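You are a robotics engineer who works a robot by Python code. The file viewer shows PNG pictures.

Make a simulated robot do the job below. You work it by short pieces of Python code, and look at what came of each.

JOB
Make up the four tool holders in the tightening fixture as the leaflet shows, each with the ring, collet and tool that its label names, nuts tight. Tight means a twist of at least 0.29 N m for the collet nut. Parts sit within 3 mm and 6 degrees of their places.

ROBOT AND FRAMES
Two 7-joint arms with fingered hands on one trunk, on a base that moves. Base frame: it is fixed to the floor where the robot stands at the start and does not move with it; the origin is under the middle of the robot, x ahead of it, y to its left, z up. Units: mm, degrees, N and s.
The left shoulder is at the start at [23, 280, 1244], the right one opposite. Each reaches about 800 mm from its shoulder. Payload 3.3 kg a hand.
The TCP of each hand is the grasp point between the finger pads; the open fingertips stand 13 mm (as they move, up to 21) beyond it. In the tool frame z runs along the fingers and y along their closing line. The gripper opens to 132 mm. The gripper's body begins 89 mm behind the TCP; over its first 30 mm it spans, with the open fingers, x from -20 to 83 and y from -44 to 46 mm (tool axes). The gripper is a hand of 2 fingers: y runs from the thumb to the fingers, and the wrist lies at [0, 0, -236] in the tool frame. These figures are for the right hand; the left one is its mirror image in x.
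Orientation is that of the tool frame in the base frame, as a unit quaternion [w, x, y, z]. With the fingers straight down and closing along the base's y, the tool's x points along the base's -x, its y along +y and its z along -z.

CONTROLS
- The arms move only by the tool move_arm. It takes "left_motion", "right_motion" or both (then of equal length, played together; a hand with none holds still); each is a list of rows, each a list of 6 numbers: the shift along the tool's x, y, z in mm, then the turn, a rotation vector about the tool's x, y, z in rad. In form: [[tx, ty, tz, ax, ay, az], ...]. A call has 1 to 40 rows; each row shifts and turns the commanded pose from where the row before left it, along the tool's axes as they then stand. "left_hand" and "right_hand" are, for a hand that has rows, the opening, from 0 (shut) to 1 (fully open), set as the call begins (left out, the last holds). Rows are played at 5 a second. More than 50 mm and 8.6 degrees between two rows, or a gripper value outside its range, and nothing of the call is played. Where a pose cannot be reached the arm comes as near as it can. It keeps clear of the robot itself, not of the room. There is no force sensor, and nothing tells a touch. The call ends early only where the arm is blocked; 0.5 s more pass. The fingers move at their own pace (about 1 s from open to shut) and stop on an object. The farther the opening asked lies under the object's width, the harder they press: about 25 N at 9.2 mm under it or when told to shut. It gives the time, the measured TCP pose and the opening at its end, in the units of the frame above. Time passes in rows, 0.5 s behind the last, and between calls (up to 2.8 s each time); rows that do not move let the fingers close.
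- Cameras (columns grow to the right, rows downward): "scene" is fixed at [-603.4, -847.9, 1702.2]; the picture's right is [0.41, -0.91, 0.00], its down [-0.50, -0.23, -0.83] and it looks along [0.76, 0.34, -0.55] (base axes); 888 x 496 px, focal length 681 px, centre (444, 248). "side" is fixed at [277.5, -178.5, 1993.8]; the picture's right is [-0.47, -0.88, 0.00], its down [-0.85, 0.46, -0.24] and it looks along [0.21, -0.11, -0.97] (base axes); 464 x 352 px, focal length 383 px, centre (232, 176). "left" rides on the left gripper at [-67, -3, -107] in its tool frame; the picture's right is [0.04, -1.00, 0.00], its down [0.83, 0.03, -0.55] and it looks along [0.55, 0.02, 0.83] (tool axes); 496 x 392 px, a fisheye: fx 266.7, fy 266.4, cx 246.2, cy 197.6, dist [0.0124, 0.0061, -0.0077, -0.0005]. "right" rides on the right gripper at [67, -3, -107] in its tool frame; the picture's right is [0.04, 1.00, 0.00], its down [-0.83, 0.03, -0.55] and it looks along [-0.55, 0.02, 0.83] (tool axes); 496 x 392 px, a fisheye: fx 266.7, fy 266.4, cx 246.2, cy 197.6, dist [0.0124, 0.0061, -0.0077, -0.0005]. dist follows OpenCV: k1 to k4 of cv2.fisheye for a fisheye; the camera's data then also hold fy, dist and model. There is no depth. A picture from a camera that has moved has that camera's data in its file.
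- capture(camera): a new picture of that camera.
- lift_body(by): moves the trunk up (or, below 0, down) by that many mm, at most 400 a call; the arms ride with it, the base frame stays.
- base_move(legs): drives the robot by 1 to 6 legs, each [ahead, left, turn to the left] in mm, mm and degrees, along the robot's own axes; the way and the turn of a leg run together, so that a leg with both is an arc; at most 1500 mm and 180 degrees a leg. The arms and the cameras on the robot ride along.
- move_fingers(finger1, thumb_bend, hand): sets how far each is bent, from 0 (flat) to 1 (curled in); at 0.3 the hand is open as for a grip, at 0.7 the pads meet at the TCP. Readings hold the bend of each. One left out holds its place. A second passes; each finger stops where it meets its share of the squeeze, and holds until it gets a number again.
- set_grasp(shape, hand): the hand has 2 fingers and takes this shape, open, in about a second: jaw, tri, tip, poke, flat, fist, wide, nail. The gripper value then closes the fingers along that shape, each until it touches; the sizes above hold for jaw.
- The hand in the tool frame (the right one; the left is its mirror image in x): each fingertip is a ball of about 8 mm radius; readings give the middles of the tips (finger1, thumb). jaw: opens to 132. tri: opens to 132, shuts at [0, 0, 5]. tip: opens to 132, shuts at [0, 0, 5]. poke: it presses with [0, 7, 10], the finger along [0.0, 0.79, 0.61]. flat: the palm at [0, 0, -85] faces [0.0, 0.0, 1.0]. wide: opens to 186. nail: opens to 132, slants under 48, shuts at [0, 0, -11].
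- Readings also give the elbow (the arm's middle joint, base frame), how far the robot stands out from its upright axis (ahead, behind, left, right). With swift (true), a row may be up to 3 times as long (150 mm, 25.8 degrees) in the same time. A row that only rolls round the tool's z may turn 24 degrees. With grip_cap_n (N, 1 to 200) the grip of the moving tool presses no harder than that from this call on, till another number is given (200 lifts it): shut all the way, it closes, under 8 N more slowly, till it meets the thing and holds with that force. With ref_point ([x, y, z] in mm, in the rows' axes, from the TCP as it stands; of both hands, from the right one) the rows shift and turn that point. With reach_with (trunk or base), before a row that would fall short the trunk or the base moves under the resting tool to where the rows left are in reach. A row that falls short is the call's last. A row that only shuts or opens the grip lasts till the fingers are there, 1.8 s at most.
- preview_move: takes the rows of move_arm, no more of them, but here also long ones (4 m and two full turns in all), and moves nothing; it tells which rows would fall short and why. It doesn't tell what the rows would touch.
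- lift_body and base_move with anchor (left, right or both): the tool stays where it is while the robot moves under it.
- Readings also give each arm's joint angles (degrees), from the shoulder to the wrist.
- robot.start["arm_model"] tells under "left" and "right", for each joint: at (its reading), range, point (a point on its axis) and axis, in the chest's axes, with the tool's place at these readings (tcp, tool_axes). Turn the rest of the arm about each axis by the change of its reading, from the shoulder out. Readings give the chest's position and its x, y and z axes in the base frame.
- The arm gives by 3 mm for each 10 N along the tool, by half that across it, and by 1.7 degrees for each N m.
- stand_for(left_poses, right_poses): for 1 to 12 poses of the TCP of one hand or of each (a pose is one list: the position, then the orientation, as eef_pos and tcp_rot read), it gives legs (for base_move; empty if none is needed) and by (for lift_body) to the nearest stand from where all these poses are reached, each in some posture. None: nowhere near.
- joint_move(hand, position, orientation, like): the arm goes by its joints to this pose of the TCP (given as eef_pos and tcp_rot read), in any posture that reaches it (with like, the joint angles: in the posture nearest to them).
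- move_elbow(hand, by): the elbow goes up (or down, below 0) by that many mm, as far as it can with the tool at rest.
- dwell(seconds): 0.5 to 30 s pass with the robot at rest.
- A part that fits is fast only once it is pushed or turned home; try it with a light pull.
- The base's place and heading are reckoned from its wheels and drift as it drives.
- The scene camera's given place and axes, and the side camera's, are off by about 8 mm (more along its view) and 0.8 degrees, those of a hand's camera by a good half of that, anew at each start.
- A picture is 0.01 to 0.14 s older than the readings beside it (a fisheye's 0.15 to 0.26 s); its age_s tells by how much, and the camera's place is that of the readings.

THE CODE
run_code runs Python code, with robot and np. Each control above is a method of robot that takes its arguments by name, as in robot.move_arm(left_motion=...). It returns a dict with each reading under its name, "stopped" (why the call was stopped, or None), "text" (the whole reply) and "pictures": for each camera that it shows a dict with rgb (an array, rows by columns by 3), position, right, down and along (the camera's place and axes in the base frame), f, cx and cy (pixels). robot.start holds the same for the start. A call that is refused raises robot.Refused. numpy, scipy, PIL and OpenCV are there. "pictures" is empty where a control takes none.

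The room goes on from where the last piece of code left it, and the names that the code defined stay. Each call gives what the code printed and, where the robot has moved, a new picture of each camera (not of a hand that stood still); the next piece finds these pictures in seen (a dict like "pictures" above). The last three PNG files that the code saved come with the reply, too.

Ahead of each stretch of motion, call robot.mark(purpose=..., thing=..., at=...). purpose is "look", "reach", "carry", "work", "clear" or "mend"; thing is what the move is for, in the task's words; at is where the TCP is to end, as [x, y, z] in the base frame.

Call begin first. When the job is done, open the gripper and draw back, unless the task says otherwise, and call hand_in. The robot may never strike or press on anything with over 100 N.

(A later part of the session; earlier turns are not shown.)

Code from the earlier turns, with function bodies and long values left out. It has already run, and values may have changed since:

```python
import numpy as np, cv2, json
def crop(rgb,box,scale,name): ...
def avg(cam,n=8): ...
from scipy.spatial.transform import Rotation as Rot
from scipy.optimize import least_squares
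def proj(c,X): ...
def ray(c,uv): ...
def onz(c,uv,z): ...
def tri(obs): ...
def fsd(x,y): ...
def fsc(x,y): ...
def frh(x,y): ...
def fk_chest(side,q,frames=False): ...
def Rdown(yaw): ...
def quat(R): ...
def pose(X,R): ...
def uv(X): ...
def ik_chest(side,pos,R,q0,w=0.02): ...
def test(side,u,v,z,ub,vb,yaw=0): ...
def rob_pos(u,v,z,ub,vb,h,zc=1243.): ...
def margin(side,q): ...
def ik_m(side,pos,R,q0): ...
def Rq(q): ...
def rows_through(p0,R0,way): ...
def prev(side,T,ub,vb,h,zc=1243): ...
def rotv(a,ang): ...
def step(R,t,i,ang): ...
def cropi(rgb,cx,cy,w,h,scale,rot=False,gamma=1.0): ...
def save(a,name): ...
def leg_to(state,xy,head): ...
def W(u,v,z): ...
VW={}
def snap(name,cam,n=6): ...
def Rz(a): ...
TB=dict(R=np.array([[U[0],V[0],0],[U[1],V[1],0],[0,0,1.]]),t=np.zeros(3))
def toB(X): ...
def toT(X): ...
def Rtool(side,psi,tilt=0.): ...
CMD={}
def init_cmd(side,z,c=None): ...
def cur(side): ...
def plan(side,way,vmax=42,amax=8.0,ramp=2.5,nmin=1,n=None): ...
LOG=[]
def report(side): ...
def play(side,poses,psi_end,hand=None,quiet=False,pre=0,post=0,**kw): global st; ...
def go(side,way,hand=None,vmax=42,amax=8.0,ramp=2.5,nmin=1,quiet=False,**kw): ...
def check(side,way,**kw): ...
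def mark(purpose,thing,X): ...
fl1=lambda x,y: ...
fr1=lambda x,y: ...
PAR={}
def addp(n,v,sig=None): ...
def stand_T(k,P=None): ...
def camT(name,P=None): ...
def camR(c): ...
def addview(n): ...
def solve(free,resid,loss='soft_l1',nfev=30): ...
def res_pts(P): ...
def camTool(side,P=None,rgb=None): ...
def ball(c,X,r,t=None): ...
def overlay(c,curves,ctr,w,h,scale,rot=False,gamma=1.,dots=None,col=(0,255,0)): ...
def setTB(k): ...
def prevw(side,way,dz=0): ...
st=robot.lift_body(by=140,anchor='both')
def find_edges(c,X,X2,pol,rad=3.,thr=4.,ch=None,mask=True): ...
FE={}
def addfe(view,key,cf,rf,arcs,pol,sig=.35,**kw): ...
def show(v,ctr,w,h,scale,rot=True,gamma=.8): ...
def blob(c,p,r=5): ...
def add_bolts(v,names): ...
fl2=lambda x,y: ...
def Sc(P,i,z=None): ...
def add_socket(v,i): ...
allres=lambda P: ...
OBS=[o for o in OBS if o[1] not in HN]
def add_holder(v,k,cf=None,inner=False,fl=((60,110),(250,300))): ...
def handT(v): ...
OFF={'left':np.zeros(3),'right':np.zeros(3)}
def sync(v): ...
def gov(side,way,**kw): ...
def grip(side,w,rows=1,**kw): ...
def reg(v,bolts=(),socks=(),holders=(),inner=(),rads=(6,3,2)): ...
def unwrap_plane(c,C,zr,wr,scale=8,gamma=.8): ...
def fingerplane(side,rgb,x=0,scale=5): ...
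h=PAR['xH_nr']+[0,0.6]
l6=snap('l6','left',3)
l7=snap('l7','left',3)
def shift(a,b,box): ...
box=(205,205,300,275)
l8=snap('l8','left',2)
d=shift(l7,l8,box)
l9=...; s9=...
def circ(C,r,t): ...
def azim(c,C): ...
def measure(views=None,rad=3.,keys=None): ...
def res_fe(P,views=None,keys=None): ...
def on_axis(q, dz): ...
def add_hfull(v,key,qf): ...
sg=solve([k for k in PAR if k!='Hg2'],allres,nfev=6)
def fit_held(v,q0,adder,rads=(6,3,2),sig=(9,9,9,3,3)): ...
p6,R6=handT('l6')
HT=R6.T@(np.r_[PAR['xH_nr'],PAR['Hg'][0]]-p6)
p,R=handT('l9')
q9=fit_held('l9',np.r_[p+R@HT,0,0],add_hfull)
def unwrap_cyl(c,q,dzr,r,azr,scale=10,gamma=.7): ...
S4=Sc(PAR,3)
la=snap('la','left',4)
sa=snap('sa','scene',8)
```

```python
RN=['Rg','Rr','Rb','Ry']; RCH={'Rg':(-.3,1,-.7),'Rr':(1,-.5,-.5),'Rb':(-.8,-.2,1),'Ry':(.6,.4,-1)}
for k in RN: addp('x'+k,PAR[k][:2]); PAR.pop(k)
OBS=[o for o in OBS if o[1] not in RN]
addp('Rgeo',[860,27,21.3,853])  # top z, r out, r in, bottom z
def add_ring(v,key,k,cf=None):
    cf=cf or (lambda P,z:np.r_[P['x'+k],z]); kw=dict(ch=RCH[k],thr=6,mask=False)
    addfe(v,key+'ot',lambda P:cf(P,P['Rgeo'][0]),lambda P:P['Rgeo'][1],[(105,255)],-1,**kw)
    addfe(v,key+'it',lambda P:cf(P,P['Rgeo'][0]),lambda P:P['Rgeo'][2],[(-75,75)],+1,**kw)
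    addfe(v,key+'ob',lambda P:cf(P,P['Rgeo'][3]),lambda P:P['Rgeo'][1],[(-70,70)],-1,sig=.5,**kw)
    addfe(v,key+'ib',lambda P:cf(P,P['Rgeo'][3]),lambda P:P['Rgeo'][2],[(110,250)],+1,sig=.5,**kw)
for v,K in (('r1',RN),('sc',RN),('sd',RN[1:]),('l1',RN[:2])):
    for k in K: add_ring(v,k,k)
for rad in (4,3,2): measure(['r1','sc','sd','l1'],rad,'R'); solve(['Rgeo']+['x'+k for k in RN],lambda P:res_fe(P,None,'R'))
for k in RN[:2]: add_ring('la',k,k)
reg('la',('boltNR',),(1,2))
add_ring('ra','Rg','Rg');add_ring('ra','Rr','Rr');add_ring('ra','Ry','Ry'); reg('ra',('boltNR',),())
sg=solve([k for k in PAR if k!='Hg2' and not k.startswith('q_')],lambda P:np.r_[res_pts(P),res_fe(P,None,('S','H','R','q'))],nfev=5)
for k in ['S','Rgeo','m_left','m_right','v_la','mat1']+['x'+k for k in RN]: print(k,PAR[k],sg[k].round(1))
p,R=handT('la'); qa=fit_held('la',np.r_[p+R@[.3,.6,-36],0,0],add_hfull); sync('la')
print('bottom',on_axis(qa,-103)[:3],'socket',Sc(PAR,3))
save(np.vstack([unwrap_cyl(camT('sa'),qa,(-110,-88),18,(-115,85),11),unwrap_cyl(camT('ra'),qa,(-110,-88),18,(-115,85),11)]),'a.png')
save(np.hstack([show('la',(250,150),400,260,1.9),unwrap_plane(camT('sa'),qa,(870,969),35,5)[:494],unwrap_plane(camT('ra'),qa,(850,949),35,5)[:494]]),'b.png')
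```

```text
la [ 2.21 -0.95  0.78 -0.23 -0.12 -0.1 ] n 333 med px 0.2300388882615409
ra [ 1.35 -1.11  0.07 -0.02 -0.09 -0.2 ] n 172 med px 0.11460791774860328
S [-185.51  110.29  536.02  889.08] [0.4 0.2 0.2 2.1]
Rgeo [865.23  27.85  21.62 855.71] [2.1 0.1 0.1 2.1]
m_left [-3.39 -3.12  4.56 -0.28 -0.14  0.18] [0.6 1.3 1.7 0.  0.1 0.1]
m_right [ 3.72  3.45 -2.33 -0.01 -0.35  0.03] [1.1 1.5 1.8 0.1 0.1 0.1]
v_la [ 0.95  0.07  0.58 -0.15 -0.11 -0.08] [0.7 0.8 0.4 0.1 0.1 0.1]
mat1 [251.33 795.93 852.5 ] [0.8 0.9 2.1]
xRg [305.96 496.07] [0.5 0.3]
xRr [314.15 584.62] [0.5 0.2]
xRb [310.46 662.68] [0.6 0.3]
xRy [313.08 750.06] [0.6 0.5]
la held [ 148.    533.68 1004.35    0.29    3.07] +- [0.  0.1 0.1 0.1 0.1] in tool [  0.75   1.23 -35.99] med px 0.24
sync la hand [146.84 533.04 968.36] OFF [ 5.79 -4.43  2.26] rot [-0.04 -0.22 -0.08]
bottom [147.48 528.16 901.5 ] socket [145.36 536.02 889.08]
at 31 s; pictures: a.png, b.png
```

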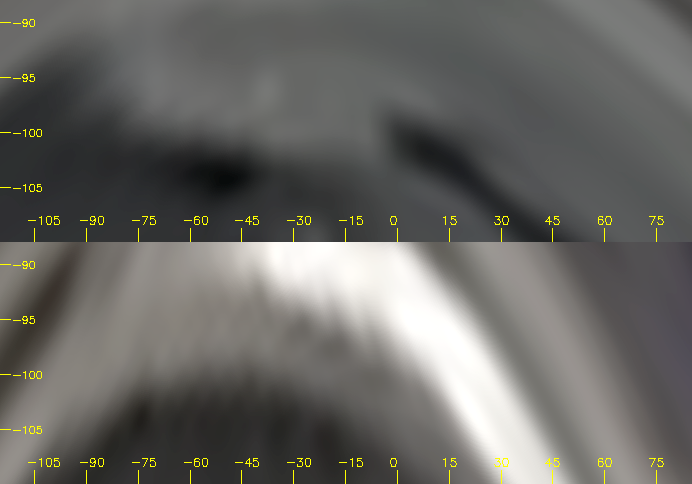

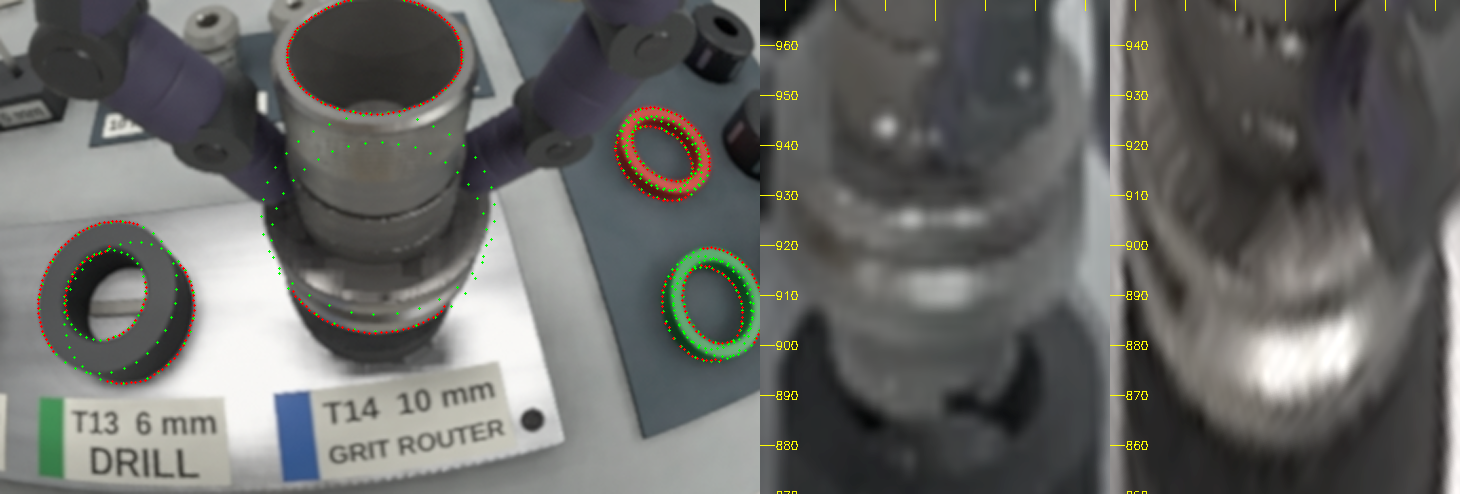

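```python
PAR['Hg2']=np.array([-68,31.6,-33,20.6,-103,17.5])
def add_hfull(v,key,qf):
    g=lambda P:P['Hg']
    addfe(v,key+'i',lambda P:on_axis(qf(P),0),lambda P:g(P)[1],[(-180,175)],+1,thr=6)
    addfe(v,key+'f',lambda P:on_axis(qf(P),g(P)[3]-g(P)[0]),lambda P:g(P)[4],[(55,85),(275,305)],0,thr=6,sig=.6)
    addfe(v,key+'g',lambda P:on_axis(qf(P),P['Hg2'][2]),lambda P:P['Hg2'][3],[(-60,60)],-1,thr=3,sig=.4)
for k in [k for k in FE if k[1] in('qb','heldb')]: FE.pop(k)
for v in ('l3','l6'): add_hfull(v,'q',lambda P:np.r_[P['xH_nr'],P['Hg'][0],0,0])
for rad in (6,3,2):
    measure(['l3','l6'],rad,'q'); solve(['Hg2'],lambda P:np.r_[res_fe(P,['l3','l6'],'q'),(P['Hg2'][[0,1,4,5]]-[-68,31.6,-103,17.5])/.1,(P['Hg2'][3]-20.6)/.5])
print(PAR['Hg2'])
for v in ('l6','l9','la'):
    p,R=handT(v); q=fit_held(v,np.r_[p+R@[.3,.6,-36.4],0,0],add_hfull,rads=(4,3,2)); print('  bottom in tool',R.T@(on_axis(q,-103)[:3]-p))
qa=q; print('bottom',on_axis(qa,-103)[:3],'socket',Sc(PAR,3))
save(np.hstack([show(v,(253,160),130,150,3.6) for v in ('l6','l9','la')]),'a.png')
```

```text
[ -68.     31.6   -39.5    16.54 -103.     17.5 ]
l6 held [-370.08  515.57  954.8    -0.11    0.09] +- [0.  0.1 0.1 0.1 0.1] in tool [  0.     0.53 -37.26] med px 0.25
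  bottom in tool [ 0.34  0.64 65.74]
l9 held [-368.77  516.93 1002.68    0.03    0.09] +- [0.  0.1 0.1 0.1 0.1] in tool [  0.69   1.06 -35.87] med px 0.33
  bottom in tool [ 0.89  1.22 67.13]
la held [ 148.15  534.76 1003.28    0.32    1.23] +- [0.  0.1 0.1 0.1 0.1] in tool [  1.85   1.26 -34.92] med px 0.3
  bottom in tool [-0.38  0.51 68.05]
bottom [147.58 532.56 900.31] socket [145.36 536.02 889.08]
at 31 s; pictures: a.png
```

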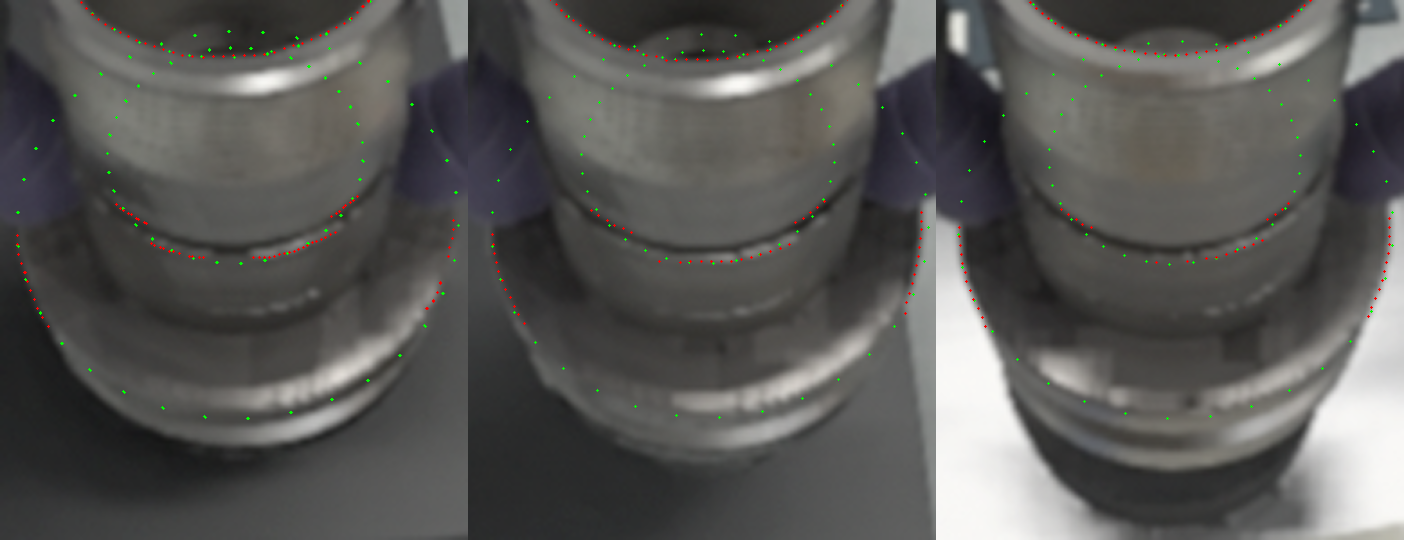

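```python
S4=Sc(PAR,3); tgt=S4[:2]-[1.0,0.4]
mark('carry','tool holder',(*tgt,934))
gov('left',[(*tgt,961,-7.5),(*tgt,935)],vmax=8)
lb=snap('lb','left',3); reg('lb',('boltNR',),(1,2)); sync('lb')
print('slip',shift(la,lb,box))
p,R=handT('lb'); q=fit_held('lb',np.r_[p+R@[.3,.6,-36.4],0,0],add_hfull,rads=(6,3,2))
sb=snap('sb','scene',6); sb['cam']='sc'; sb['stand']=0
save(np.hstack([cropi(lb['rgb'],253,160,130,150,3.3,True,.8)[:495],unwrap_plane(camT('sb'),S4,(850,990),40,3.6)[:495]]),'a.png')
```

```text
left cmd [138.56 540.05 932.74  -7.5    0.  ] read-cmd [ 1.64 -0.87  2.86] rot [ 0.    0.   -0.11] w 35.0 J [80, -10, -113, 61, -66, 1, 84] zc 1386.2 stop None
lb [-0.04 -0.48 -0.91 -0.19 -0.03 -0.1 ] n 154 med px 0.24647430300640213
sync lb hand [143.48 535.04 935.29] OFF [ 4.92 -5.01  2.55] rot [-0.29 -0.14 -0.3 ]
slip [ 0.33 -3.93  0.71]
lb held [144.59 535.56 970.26  -0.18  -0.69] +- [0.  0.1 0.1 0.1 0.1] in tool [  0.5    1.14 -34.97] med px 0.28
at 33 s; pictures: scene, left, side, a.png
```

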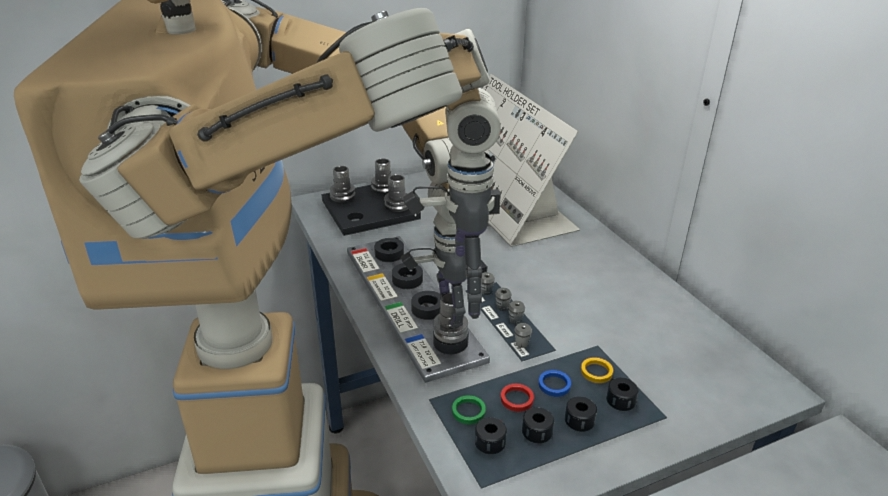

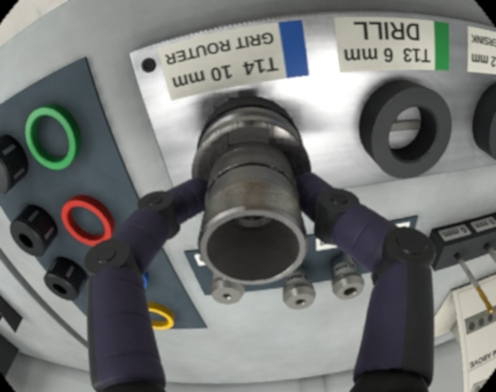

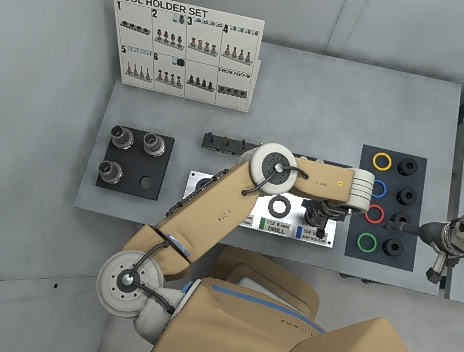

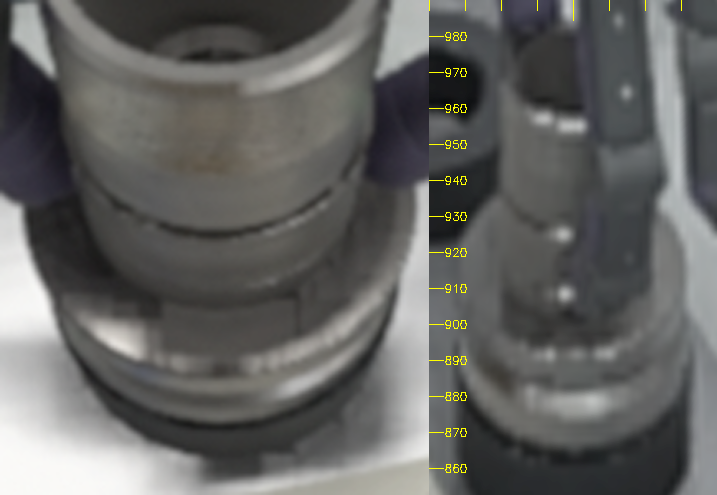

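```python
mark('work','tool holder',(*tgt,931))
gov('left',[(*tgt,931.3)],vmax=3)
lc=snap('lc','left',3); reg('lc',('boltNR',),(1,2)); sync('lc')
print('slip',shift(lb,lc,box))
p,R=handT('lc'); q=fit_held('lc',np.r_[p+R@[.3,.6,-36.4],0,0],add_hfull,rads=(6,3,2))
```

```text
left cmd [139.44 540.63 928.75  -7.5    0.  ] read-cmd [ 0.7  -1.23  7.15] rot [ 0.    0.   -0.11] w 35.5 J [80, -10, -114, 61, -66, 1, 83] zc 1386.0 stop None
lc [ 0.3  -0.31 -0.17 -0.19 -0.12 -0.09] n 159 med px 0.2801803734731992
sync lc hand [143.56 535.89 934.28] OFF [ 4.12 -4.73  5.53] rot [-0.23 -0.09 -0.25]
slip [0.32 1.64 0.92]
lc held [144.51 536.37 970.04  -0.22   0.12] +- [0.  0.1 0.1 0.1 0.1] in tool [  0.46   0.95 -35.76] med px 0.22
at 34 s; pictures: scene, side
```

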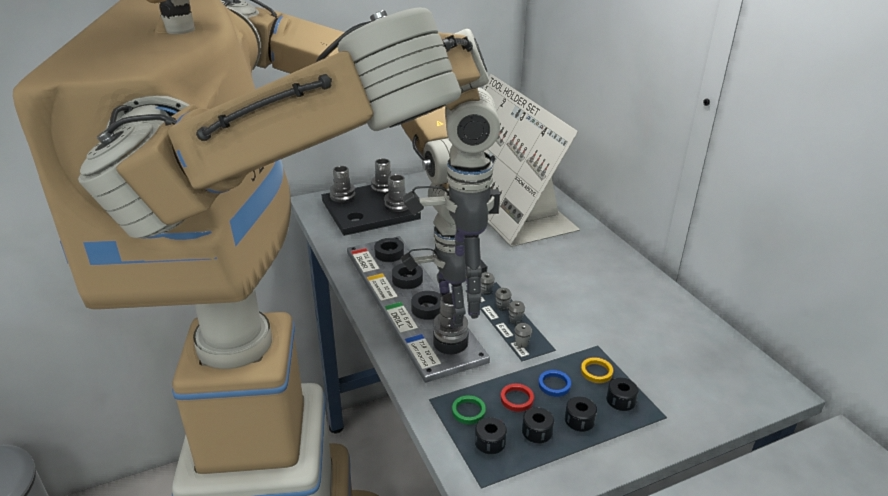

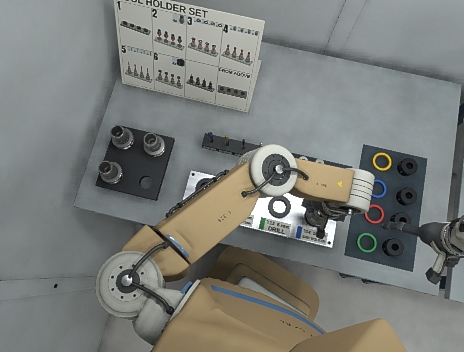

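```python
def ortho(c,C,z,half,scale,gamma=.8):
    vv,uu=np.meshgrid(np.arange(half,-half,-1/scale),np.arange(-half,half,1/scale),indexing='ij')
    p=proj(c,np.c_[C[0]+uu.ravel(),C[1]+vv.ravel(),np.full(uu.size,z)]).astype(np.float32).reshape(*uu.shape,2)
    a=cv2.remap(c['rgb'],p[...,0],p[...,1],cv2.INTER_CUBIC); a=(255*(a/255.)**gamma).astype(np.uint8).copy(); n=a.shape[0]
    for w in range(-int(half//5)*5,int(half)+1,5):
        x=int((w+half)*scale); L=14 if w==0 else 7
        for p0,p1 in (((x,0),(x,L)),((0,x),(L,x)),((x,n-L),(x,n)),((n-L,x),(n,x))): cv2.line(a,p0,p1,(255,255,0),1)
    return a
print(PAR['boltFL'],PAR['mat1'])
T=[ortho(camT(v),Sc(PAR,i),PAR['boltFL'][2],24,7) for v,i in (('lb',2),('l1',2),('r1',3),('l9',0))]
for a in T: cv2.circle(a,(168,168),int(19.7*7),(0,255,0),1)
save(np.hstack(T),'a.png')
```

```text
[-238.49  572.99  867.99] [251.33 795.93 852.5 ]
at 34 s; pictures: a.png
```

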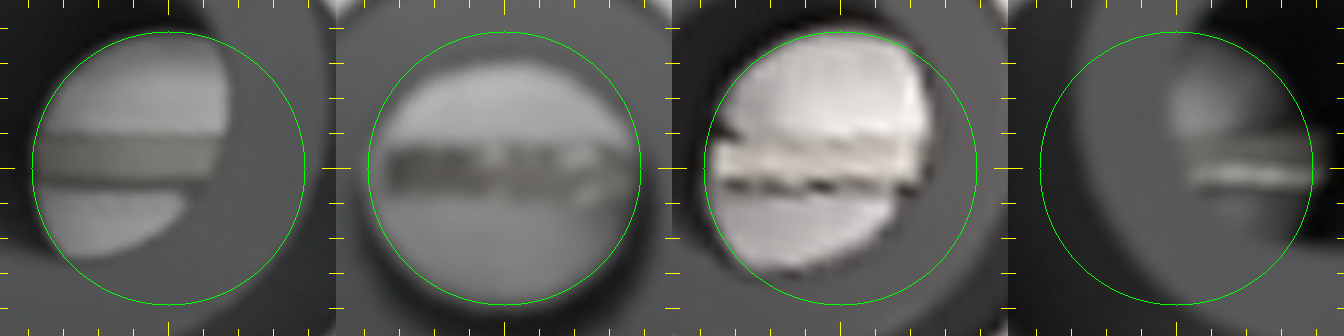

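```python
OFFS={'left':[],'right':[]}
def sync(v,keep=True,quiet=False):
    side=VW[v]['cam']; p,R=handT(v); c=cur(side); OFF[side]=p-c[:3]
    e=np.degrees(Rot.from_matrix(R@(TB['R'].T@CMD[side][1]).T).as_rotvec())
    if keep: OFFS[side].append((p,OFF[side].copy()))
    if not quiet: print('sync',v,'hand',p,'OFF',OFF[side],'rot',e)
OFFS['left']=[(np.array([-370.8,515,917.]),np.array([3.6,-2.3,.8])),(np.array([-370.,516,967]),np.array([4.1,-1.9,1.9])),(np.array([146.8,533,968]),np.array([5.8,-4.4,2.3])),(np.array([143.5,535,935]),np.array([4.9,-5,2.3]))]
def offat(side,X):
    L=OFFS[side]
    if not L: return OFF[side]
    w=np.array([1/(np.linalg.norm(p-X[:3])+8)**2 for p,o in L]); return w@np.array([o for p,o in L])/w.sum()
def gom(side,way,**kw):
    """long move: the offset is taken from places seen before"""
    go(side,[list(np.array(a[:3],float)-offat(side,np.array(a[:3],float)))+list(a[3:]) for a in way],**kw); OFF[side]=offat(side,np.array(way[-1][:3],float))
def here(side): c=cur(side); c[:3]+=OFF[side]; return c
def pick_holder(k,tag,others,socks):
    h=PAR['x'+k]
    v=tag+'a'; snap(v,'left',3); add_hfull(v,'q',lambda P:np.r_[P['x'+k],P['Hg'][0],0,0]); FE.pop((v,'qg')); reg(v,(),socks,others); sync(v)
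    e=np.r_[h,917]-handT(v)[0]; print('error',e)
    if np.abs(e).max()>5: raise RuntimeError('off')
    if np.hypot(*e[:2])>.9 or abs(e[2])>2: gov('left',[(*h,917)],vmax=5)
    grip('left',0); a=snap(tag+'b','left',2)
    mark('carry','tool holder',(*h,965))
    gov('left',[(*h,935)],vmax=5,quiet=True); b=snap(tag+'c','left',2); d=shift(a,b,box); print('slip',d)
    if abs(d[1])>4: raise RuntimeError('slip')
    gov('left',[(*h,967)],vmax=12); v=tag+'d'; snap(v,'left',3); reg(v,(),socks,others); sync(v)
    p,R=handT(v); q=fit_held(v,np.r_[p+R@[.3,.6,-36.4],0,0],add_hfull,rads=(5,3,2),sig=(9,9,9,.3,.3))
    s=snap(tag+'s','scene',8); s['cam']='sc'; s['stand']=0
    save(np.hstack([unwrap_plane(camT(tag+'s'),q,(880,950),36,7),cropi(VW[v]['rgb'],253,160,130,150,3.3,True,.8)[:490]]),'a.png')
    print('scene azimuth',azim(camT(tag+'s'),q)); return q
mark('clear','tool holder',(*tgt,1000))
gov('left',[(*tgt,936)],hand=64/132,vmax=3,post=1,quiet=True)
h=PAR['xH_fr']; mark('reach','tool holder',(*h,917))
gom('left',[(*tgt,985),(110,545,1010),(-100,590,1010,-3),(h[0]+25,h[1],1000,0),(*h,975),(*h,917)],vmax=42,ramp=3)
q=pick_holder('H_fr','h2',('H_nl',),(0,))
```

```text
left cmd [-374.23  627.93  915.64    0.      0.  ] read-cmd [ 1.75 -0.18  2.56] rot [-0.13 -0.3  -0.01] w 63.8 J [83, 68, -124, 77, -49, 6, 31] zc 1384.1 stop None
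h2a [-0.05  1.12  0.51 -0.09 -0.02  0.1 ] n 175 med px 0.20218131255302965
sync h2a hand [-370.22  626.17  916.78] OFF [ 4.01 -1.76  1.14] rot [-0.3  -0.33  0.1 ]
error [-0.11 -0.49  0.22]
left cmd [-374.23  627.93  915.64    0.      0.  ] read-cmd [ 1.04 -0.14  2.26] rot [-0.13 -0.3  -0.01] w 36.5 J [83, 68, -124, 77, -49, 6, 30] zc 1385.4 stop None
slip [-1.93 -2.77  0.94]
left cmd [-374.34  627.44  965.86    0.      0.  ] read-cmd [0.24 0.61 2.84] rot [-0.2  -0.44 -0.01] w 36.0 J [92, 73, -121, 84, -60, 4, 30] zc 1383.0 stop None
h2d [ 2.09 -0.06 -0.81  0.01 -0.03 -0.07] n 64 med px 0.2172723546209565
sync h2d hand [-369.2   626.16  966.74] OFF [ 5.14 -1.28  0.88] rot [-0.24 -0.36 -0.05]
h2d held [-369.32  625.73 1004.15   -0.03    0.8 ] +- [0.  0.1 0.1 0.1 0.1] in tool [ -0.59   0.12 -37.4 ] med px 0.3
scene azimuth -19.8598672092126
at 45 s; pictures: scene, left, side, a.png
```

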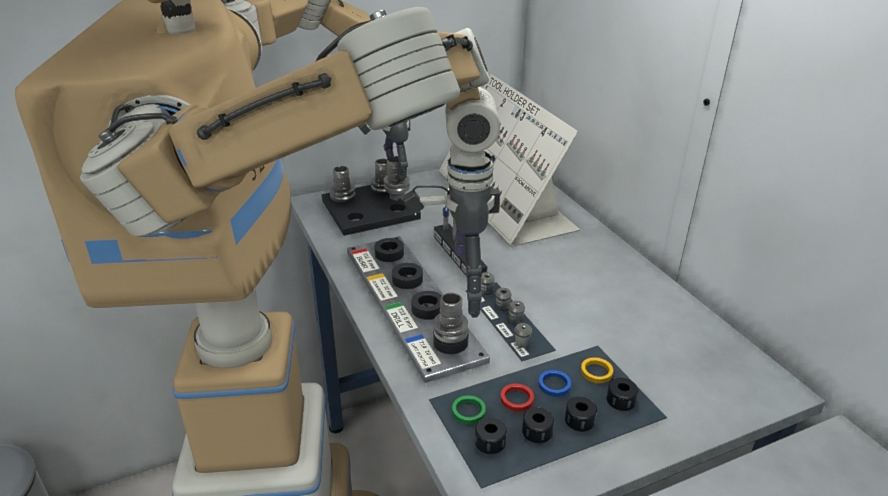

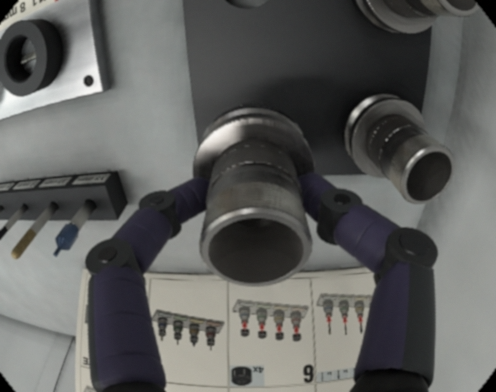

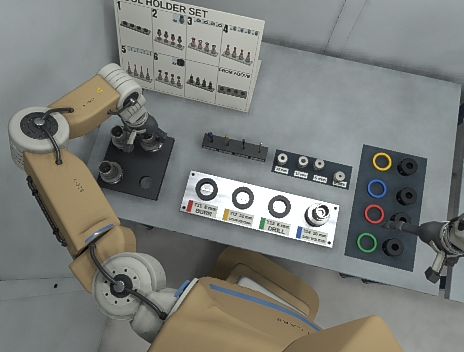

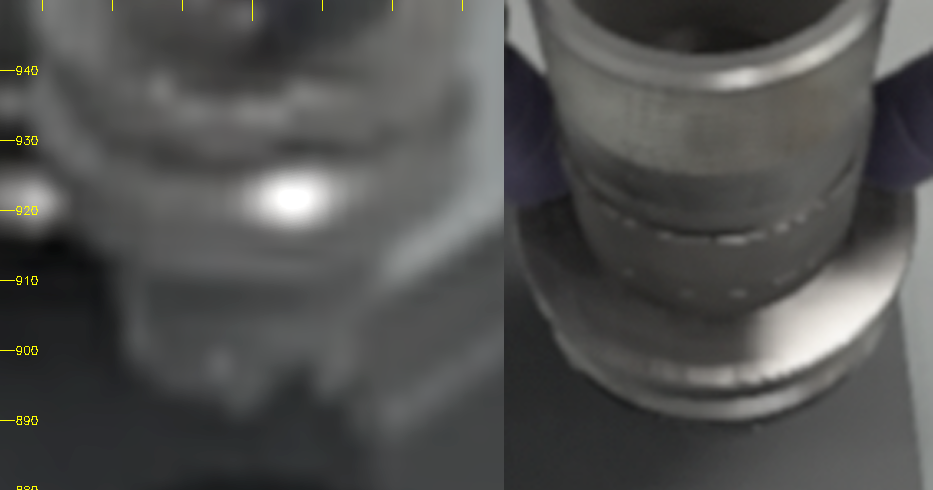

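```python
def place_holder(i,tag,psi,via,socks,bolts=(),rings=()):
    C=Sc(PAR,i); mark('carry','tool holder',(C[0],C[1],934))
    gom('left',via+[(C[0]-.4,C[1],966,psi)],vmax=34,ramp=4)
    v=tag+'e'; snap(v,'left',3)
    for k in rings: add_ring(v,k,k)
    reg(v,bolts,socks); sync(v); p,R=handT(v)
    q=fit_held(v,np.r_[p+R@[0,.5,-36.6],0,0],add_hfull,rads=(5,3,2),sig=(9,9,9,.1,.1))
    t=R.T@(q[:3]-p); b=p+R@np.array([.3*t[0],t[1],t[2]+102.4]); e=C[:2]-b[:2]; print('bottom',b,'error',e)
    if np.abs(e).max()>6 or abs(t[2]+36.6)>4: raise RuntimeError('off')
    xy=p[:2]+e; zs=970+t[2]
    gov('left',[(*xy,p[2]-6),(*xy,zs+1)],vmax=8,quiet=True)
    mark('work','tool holder',(*xy,zs-3)); gov('left',[(*xy,zs-3)],vmax=3)
    v=tag+'f'; snap(v,'left',3)
    for k in rings: add_ring(v,k,k)
    reg(v,bolts,socks); p,R=handT(v); print('hand',p)
    q=fit_held(v,np.r_[C[:2],971,0,0],add_hfull,rads=(8,5,3,2),sig=(9,9,9,.1,.1))
    return q,xy
q,xy=place_holder(2,'h2',-3,[(-335,615,985,0),(-187,580,990,-1),(-20,545,985,-3)],(0,1))
```

```text
left cmd [ 29.48 540.31 963.86  -3.     0.  ] read-cmd [ 1.72 -0.25  2.44] rot [-0.39 -0.26 -0.09] w 35.5 J [86, 14, -111, 96, -69, -7, 96] zc 1381.5 stop None
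h2e [ 1.07 -0.52  1.31 -0.11 -0.11 -0.05] n 152 med px 0.23230477826938092
sync h2e hand [ 35.36 536.43 966.21] OFF [ 5.89 -3.87  2.35] rot [-0.46 -0.31 -0.36]
h2e held [  34.69  534.07 1002.78   -0.3    -0.31] +- [0.  0.1 0.1 0.1 0.1] in tool [ -2.69  -0.32 -36.56] med px 0.27
bottom [ 35.35 535.12 900.37] error [-0.28  0.9 ]
left cmd [ 29.2  541.21 928.1   -3.     0.  ] read-cmd [ 2.67 -0.55  6.4 ] rot [-0.43 -0.15 -0.09] w 35.6 J [81, 13, -112, 91, -66, -9, 92] zc 1383.2 stop None
h2f [ 0.16 -0.55  0.95 -0.17 -0.06 -0.09] n 148 med px 0.29667746905371045
hand [ 34.34 538.05 933.25]
h2f held [ 33.89 536.33 970.24  -0.27  -0.02] +- [0.  0.1 0.1 0.1 0.1] in tool [ -2.08  -0.16 -36.97] med px 0.36
at 51 s; pictures: scene, left, side
```

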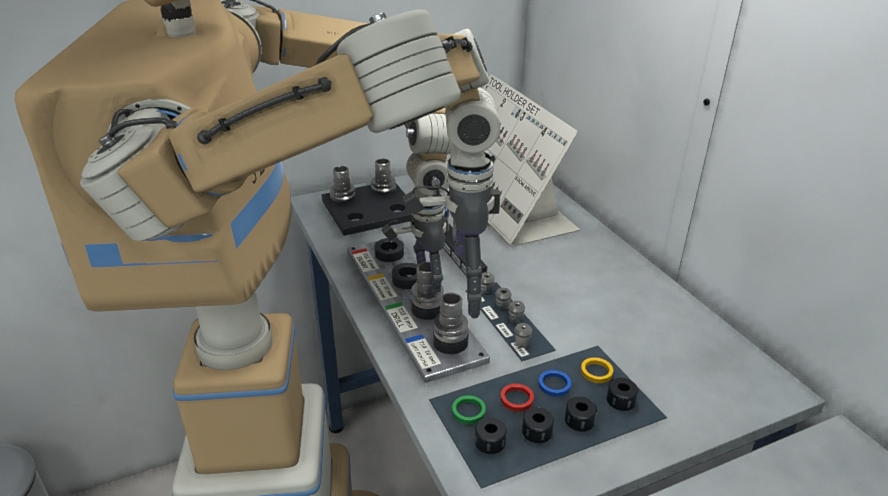

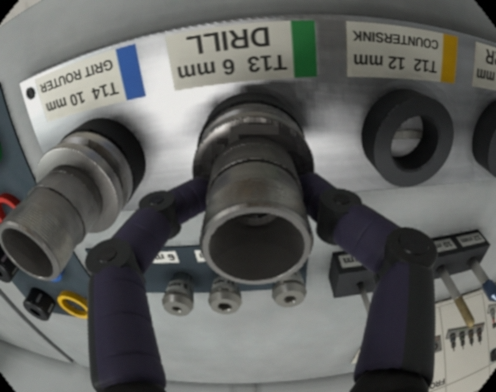

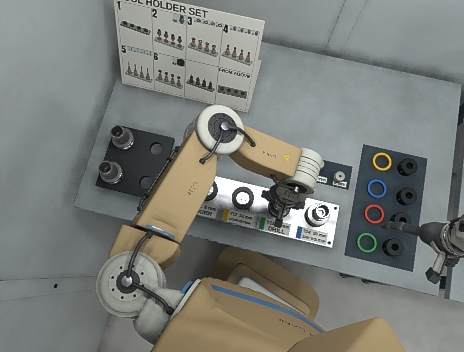

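```python
def let_go_holder(xy):
    mark('clear','tool holder',(*xy,1000))
    c=here('left'); gov('left',[(*xy,c[2]+4)],hand=64/132,vmax=3,post=1,quiet=True)
h=PAR['xH_nl']
txt=prevw('left',[(*xy,1000),(-187,560,1010),(-400,520,1005,0),(*h,985),(*h,917)]); print(txt)
if txt.startswith('every'):
    let_go_holder(xy); mark('reach','tool holder',(*h,917))
    gom('left',[(*xy,985),(0,545,1008),(-187,562,1010,-1),(h[0]+28,h[1]+3,1000,0),(*h,975),(*h,917)],vmax=42,ramp=3)
    print('elbow',toT(st['left_elbow']))
    q=pick_holder('H_nl','h3',(),(0,))
```

```text
every row is in reach
left cmd [-474.38  517.43  915.76    0.      0.  ] read-cmd [ 0.56 -0.88  2.14] rot [-0.17 -0.19 -0.01] w 64.7 J [87, 92, -131, 88, -46, 2, 14] zc 1381.1 stop None
elbow [-472.94  367.73 1361.4 ]
h3a [-0.55  0.86  0.17  0.08  0.09  0.01] n 134 med px 0.2035428897834599
sync h3a hand [-471.12  515.24  917.01] OFF [ 3.26 -2.19  1.25] rot [-0.15 -0.14 -0.18]
error [ 0.86  0.17 -0.01]
left cmd [-474.38  517.43  915.76    0.      0.  ] read-cmd [ 1.46 -1.28  2.14] rot [-0.32 -0.12 -0.01] w 37.4 J [87, 92, -131, 88, -46, 2, 14] zc 1381.1 stop None
slip [12.84 -0.66  0.12]
left cmd [-473.52  517.61  965.75    0.      0.  ] read-cmd [1.86 0.88 3.15] rot [-0.17 -0.19 -0.01] w 0.1 J [92, 99, -118, 93, -63, -2, 12] zc 1380.5 stop None
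h3d [-0.14  0.75 -0.47  0.    0.04  0.04] n 24 med px 0.11480379082259046
sync h3d hand [-469.44  516.17  968.21] OFF [ 4.08 -1.43  2.46] rot [-0.21 -0.32 -0.14]
h3d held [-469.52  519.88 1001.63   -0.2    -0.68] +- [0.1 0.2 0.2 0.2 0.3] in tool [  3.59   0.11 -33.44] med px 0.64
scene azimuth -14.933226394483947
at 63 s; pictures: scene, left, side, a.png
```

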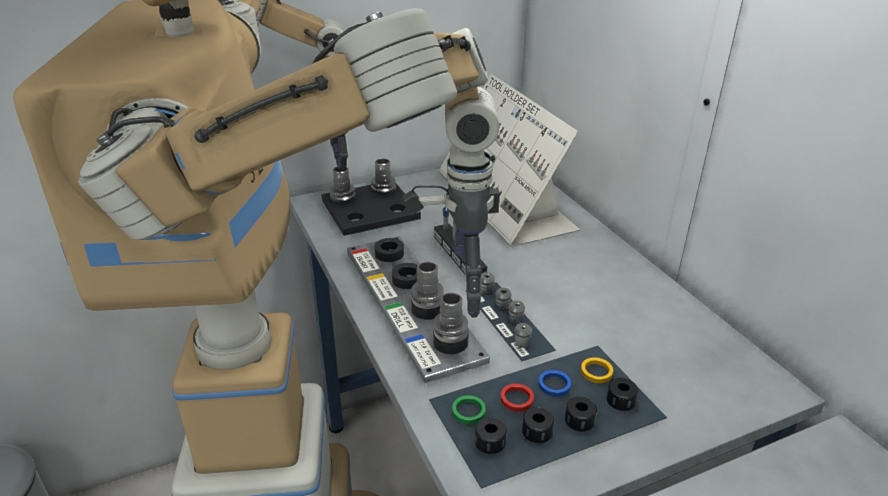

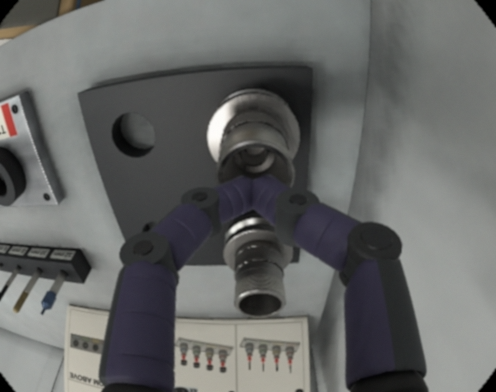

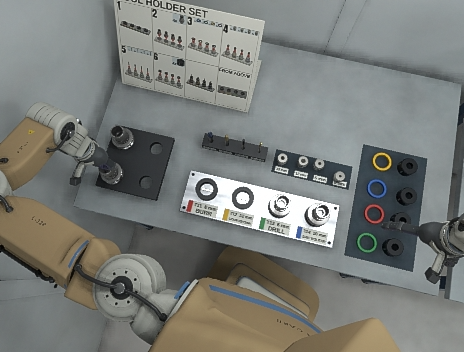

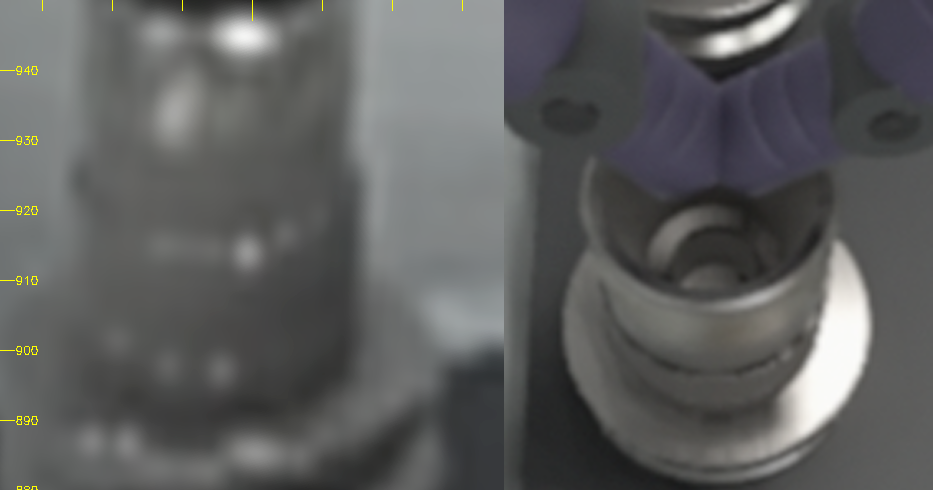

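```python
for s_,c_,z in LOG: print(z['time_s'],c_[:3].round(0),z['left_width'],z['left_fingertips'],z['left_bend'])
save(np.hstack([fingerplane('left',VW[v]['rgb'],-4,3)[60:] for v in ('l7','h3b','h3c')]),'a.png')
```

```text
12.3 [-371.  516. 1000.] 66.1 [[-0.5, 41.2, 5.5], [-0.7, -40.9, 4.9]] [0.5, 0.5]
13.5 [-374.  517.  934.] 66.1 [[-0.5, 41.2, 5.5], [-0.7, -40.9, 4.9]] [0.5, 0.5]
15.6 [-374.  517.  934.] 34.8 [[-0.4, 24.6, 5.9], [-0.2, -25.2, 4.2]] [0.6, 0.6]
17.1 [-374.  517.  990.] 4.1 [[0.0, 8.5, 4.6], [0.6, -10.5, 3.8]] [0.69, 0.69]
19.7 [-374.  518.  917.] 63.9 [[-0.1, 40.5, 4.9], [0.5, -41.0, 5.6]] [0.51, 0.51]
21.6 [-374.  518.  917.] 35.8 [[-0.2, 26.3, 4.4], [0.1, -25.4, 4.2]] [0.59, 0.59]
23.5 [-374.  518.  925.] 35.7 [[-0.2, 26.3, 4.4], [0.1, -25.4, 4.2]] [0.59, 0.59]
24.7 [-374.  518.  935.] 35.7 [[-0.2, 26.3, 4.4], [0.1, -25.4, 4.2]] [0.59, 0.59]
26.1 [-374.  518.  965.] 35.8 [[-0.2, 26.3, 4.4], [0.1, -25.4, 4.2]] [0.59, 0.6]
31.2 [141. 537. 966.] 35.0 [[-0.2, 26.3, 4.4], [0.1, -25.4, 4.2]] [0.59, 0.6]
32.9 [139. 540. 933.] 35.0 [[-0.2, 26.3, 4.4], [0.1, -25.4, 4.2]] [0.59, 0.6]
33.6 [139. 541. 929.] 35.5 [[-0.2, 26.3, 4.4], [0.1, -25.4, 4.2]] [0.59, 0.6]
35.1 [140. 540. 930.] 64.3 [[-0.2, 40.4, 5.6], [-0.3, -41.2, 5.3]] [0.51, 0.5]
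39.8 [-374.  628.  916.] 63.8 [[-0.2, 40.4, 5.6], [-0.3, -41.2, 5.3]] [0.51, 0.5]
41.6 [-374.  628.  916.] 36.5 [[0.2, 24.6, 5.2], [0.3, -26.9, 4.1]] [0.6, 0.58]
43.1 [-374.  627.  934.] 36.1 [[0.0, 26.5, 5.1], [-0.3, -25.7, 4.2]] [0.59, 0.59]
44.6 [-374.  627.  966.] 36.0 [[0.0, 26.5, 5.1], [-0.3, -25.7, 4.2]] [0.59, 0.59]
48.9 [ 29. 540. 964.] 35.5 [[0.0, 26.5, 5.1], [-0.3, -25.7, 4.2]] [0.59, 0.59]
50.4 [ 29. 541. 932.] 35.6 [[0.0, 26.5, 5.1], [-0.3, -25.7, 4.2]] [0.59, 0.59]
51.4 [ 29. 541. 928.] 35.6 [[1.2, 24.8, 5.1], [-0.3, -25.7, 4.2]] [0.6, 0.59]
52.4 [ 29. 541. 932.] 64.3 [[-0.3, 40.4, 5.7], [0.2, -40.5, 4.4]] [0.5, 0.5]
57.0 [-474.  517.  916.] 64.7 [[-0.3, 40.4, 5.7], [0.2, -40.5, 4.4]] [0.5, 0.5]
58.9 [-474.  517.  916.] 37.4 [[0.1, 26.6, 5.4], [0.0, -25.7, 4.2]] [0.59, 0.59]
60.6 [-474.  518.  934.] 21.7 [[-0.2, 3.2, -3.3], [-0.7, -7.6, -2.9]] [0.74, 0.65]
62.6 [-474.  518.  966.] 0.1 [[0.2, 5.4, 3.4], [0.0, -5.0, 3.5]] [0.72, 0.72]
at 63 s; pictures: a.png
```

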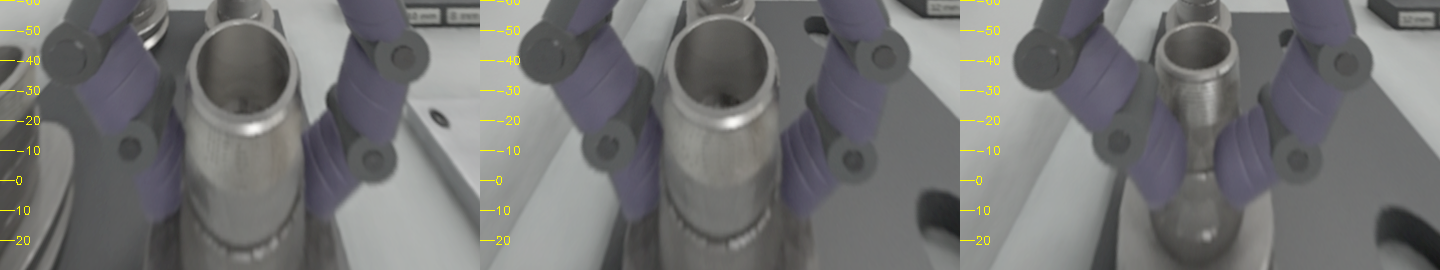

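```python
save(np.hstack([cropi(VW[v]['rgb'],250,200,230,260,2,True,.75) for v in ('h3a','h3b','h3c')]),'a.png')
def sideview(c,p,R,zr=(-70,50),scale=4.5):
    """scene picture with the hand's finger plane (x=0) and axis drawn"""
    cur_=[p+np.c_[np.zeros(12),np.full(12,y),np.linspace(-45,12,12)]@R.T for y in (0,)]
    tips=[p+np.array([[0,25.5,5],[0,40,-10],[0,53,-41]])@R.T]
    return overlay(c,cur_+tips,proj(c,p+R@[0,0,-5])[0],56,76,8,False,.7)
T=[]
for a,b in (('s9','l9'),('sa','la'),('h2s','h2d')):
    p,R=handT(b); T.append(sideview(camT(a),p,R))
save(np.hstack(T),'b.png')
```

```text
at 63 s; pictures: a.png, b.png
```

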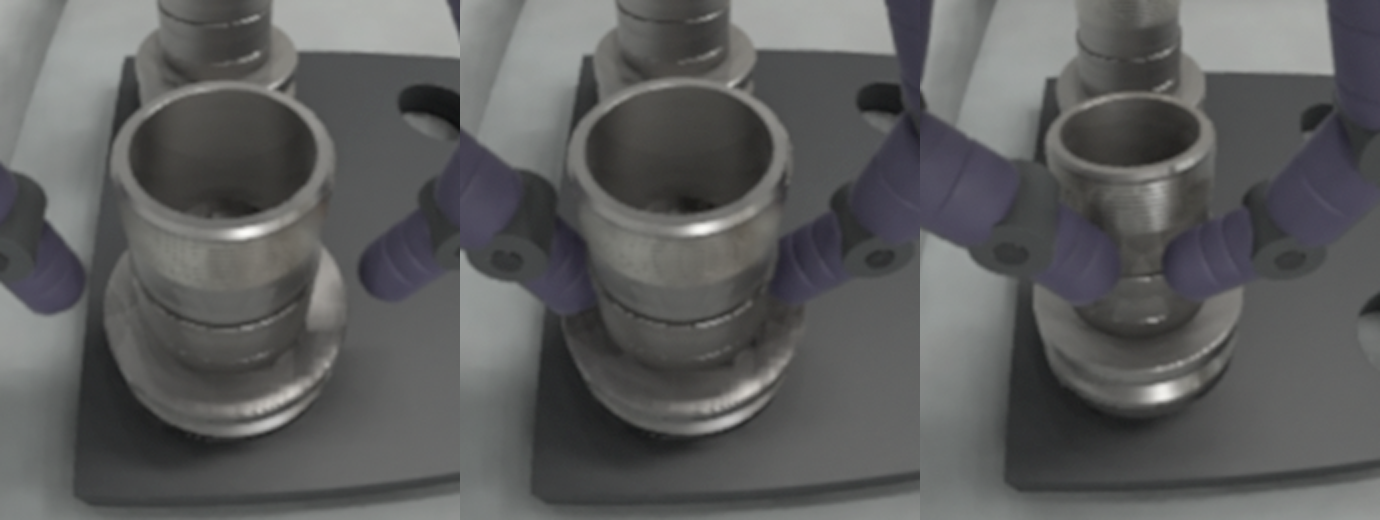

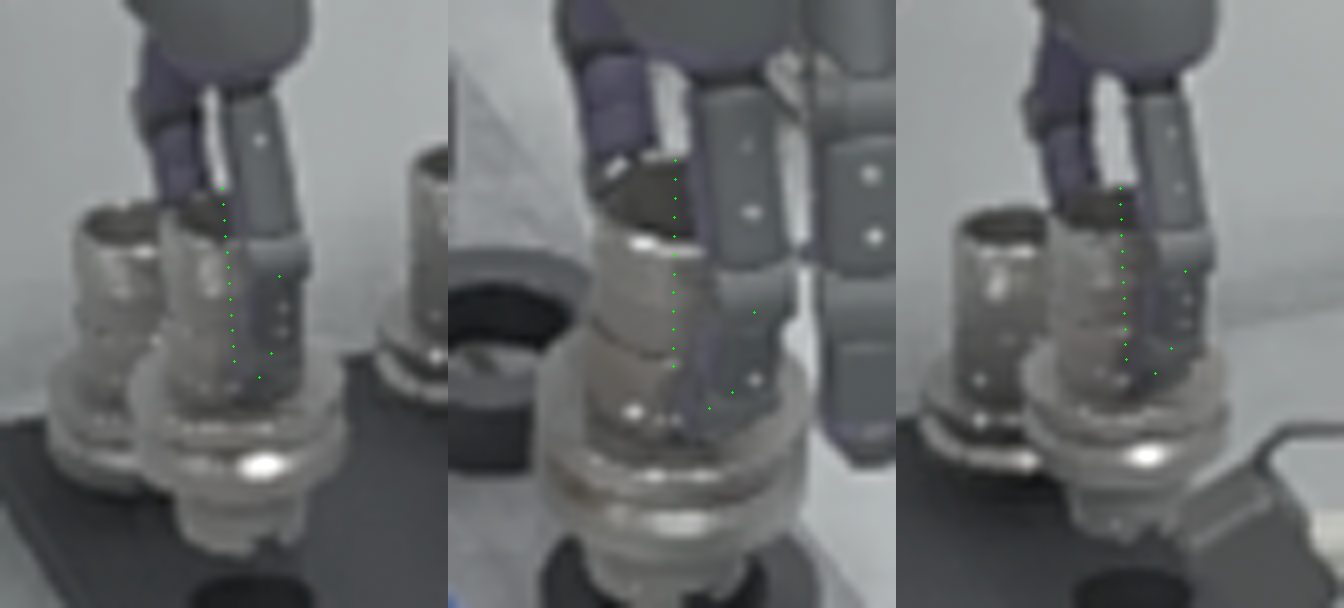

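```python
def rim_tool(v,z0=-37.):
    side=VW[v]['cam']; c=camTool(side,rgb=VW[v]['rgb']); x=np.array([0,0,z0]); r=PAR['Hg'][1]
    for rad in (8,5,3,2):
        t=np.arange(0,360,4.); ok,p,n=find_edges(c,circ(x,r,t),circ(x,r+.3,t),1,rad,6)
        x=least_squares(lambda x:((proj(c,circ(x,r,t[ok]))-p[ok])*n[ok]).sum(1),x,loss='soft_l1',f_scale=.3).x
    d=(x-c['position']); return x, c['position']+d*(z0-c['position'][2])/d[2]
for v in ('l6','l7','l8','l9','la','h2a','h2b','h2c','h2d','h2e','h3a','h3b'): print(v,*rim_tool(v))
v='h3g'; snap(v,'left',4); reg(v,('boltFL','boltNL'),(0,),('H_fl',)); sync(v,keep=False)
addp('q_h3g',np.r_[PAR['xH_nl'],954.4,0,0],[9,9,3,5,5]); 
addfe(v,'heldi',lambda P:on_axis(P['q_h3g'],0),lambda P:P['Hg'][1],[(-100,100)],+1,thr=6)
addfe(v,'heldf',lambda P:on_axis(P['q_h3g'],-54),lambda P:P['Hg'][4],[(40,100),(260,320)],-1,thr=6)
for rad in (6,3,2): measure([v],rad,'held'); solve(['q_h3g'],lambda P:res_fe(P,[v],'held'))
print(PAR['q_h3g'],PAR['xH_nl'])
s=snap('s3g','scene',6); s['cam']='sc'; s['stand']=0
save(np.hstack([show(v,(253,190),160,250,2),unwrap_plane(camT('sc'),PAR['xH_nl'],(860,985),40,4),unwrap_plane(camT('s3g'),PAR['xH_nl'],(860,985),40,4)]),'a.png')
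```

```text
l6 [ -0.17   0.54 -37.43] [  0.28   0.54 -37.  ]
l7 [  0.88   0.99 -36.02] [ -0.14   0.98 -37.  ]
l8 [  1.29   1.03 -35.77] [  0.01   1.02 -37.  ]
l9 [  0.41   1.04 -36.16] [ -0.46   1.03 -37.  ]
la [  2.49   1.31 -34.24] [ -0.37   1.27 -37.  ]
h2a [ -0.94   0.1  -38.28] [  0.4   0.1 -37. ]
h2b [ -1.14  -0.58 -38.71] [  0.66  -0.6  -37.  ]
h2c [ -1.24   0.2  -37.53] [ -0.69   0.2  -37.  ]
h2d [ -0.34   0.12 -37.14] [ -0.2    0.12 -37.  ]
h2e [ -3.13  -0.33 -37.01] [ -3.12  -0.33 -37.  ]
h3a [ -0.03   0.95 -37.91] [  0.93   0.96 -37.  ]
h3b [  0.38   0.31 -38.41] [  1.88   0.31 -37.  ]
h3g [ 0.81  1.05 -0.87  0.11  0.09 -0.03] n 110 med px 0.1574024265299661
sync h3g hand [-468.51  516.65  967.92] OFF [ 5.01 -0.95  2.17] rot [-0.11 -0.27 -0.21]
[-470.35  512.68  954.53   -0.5    -2.57] [-470.26  515.42]
at 63 s; pictures: a.png
```

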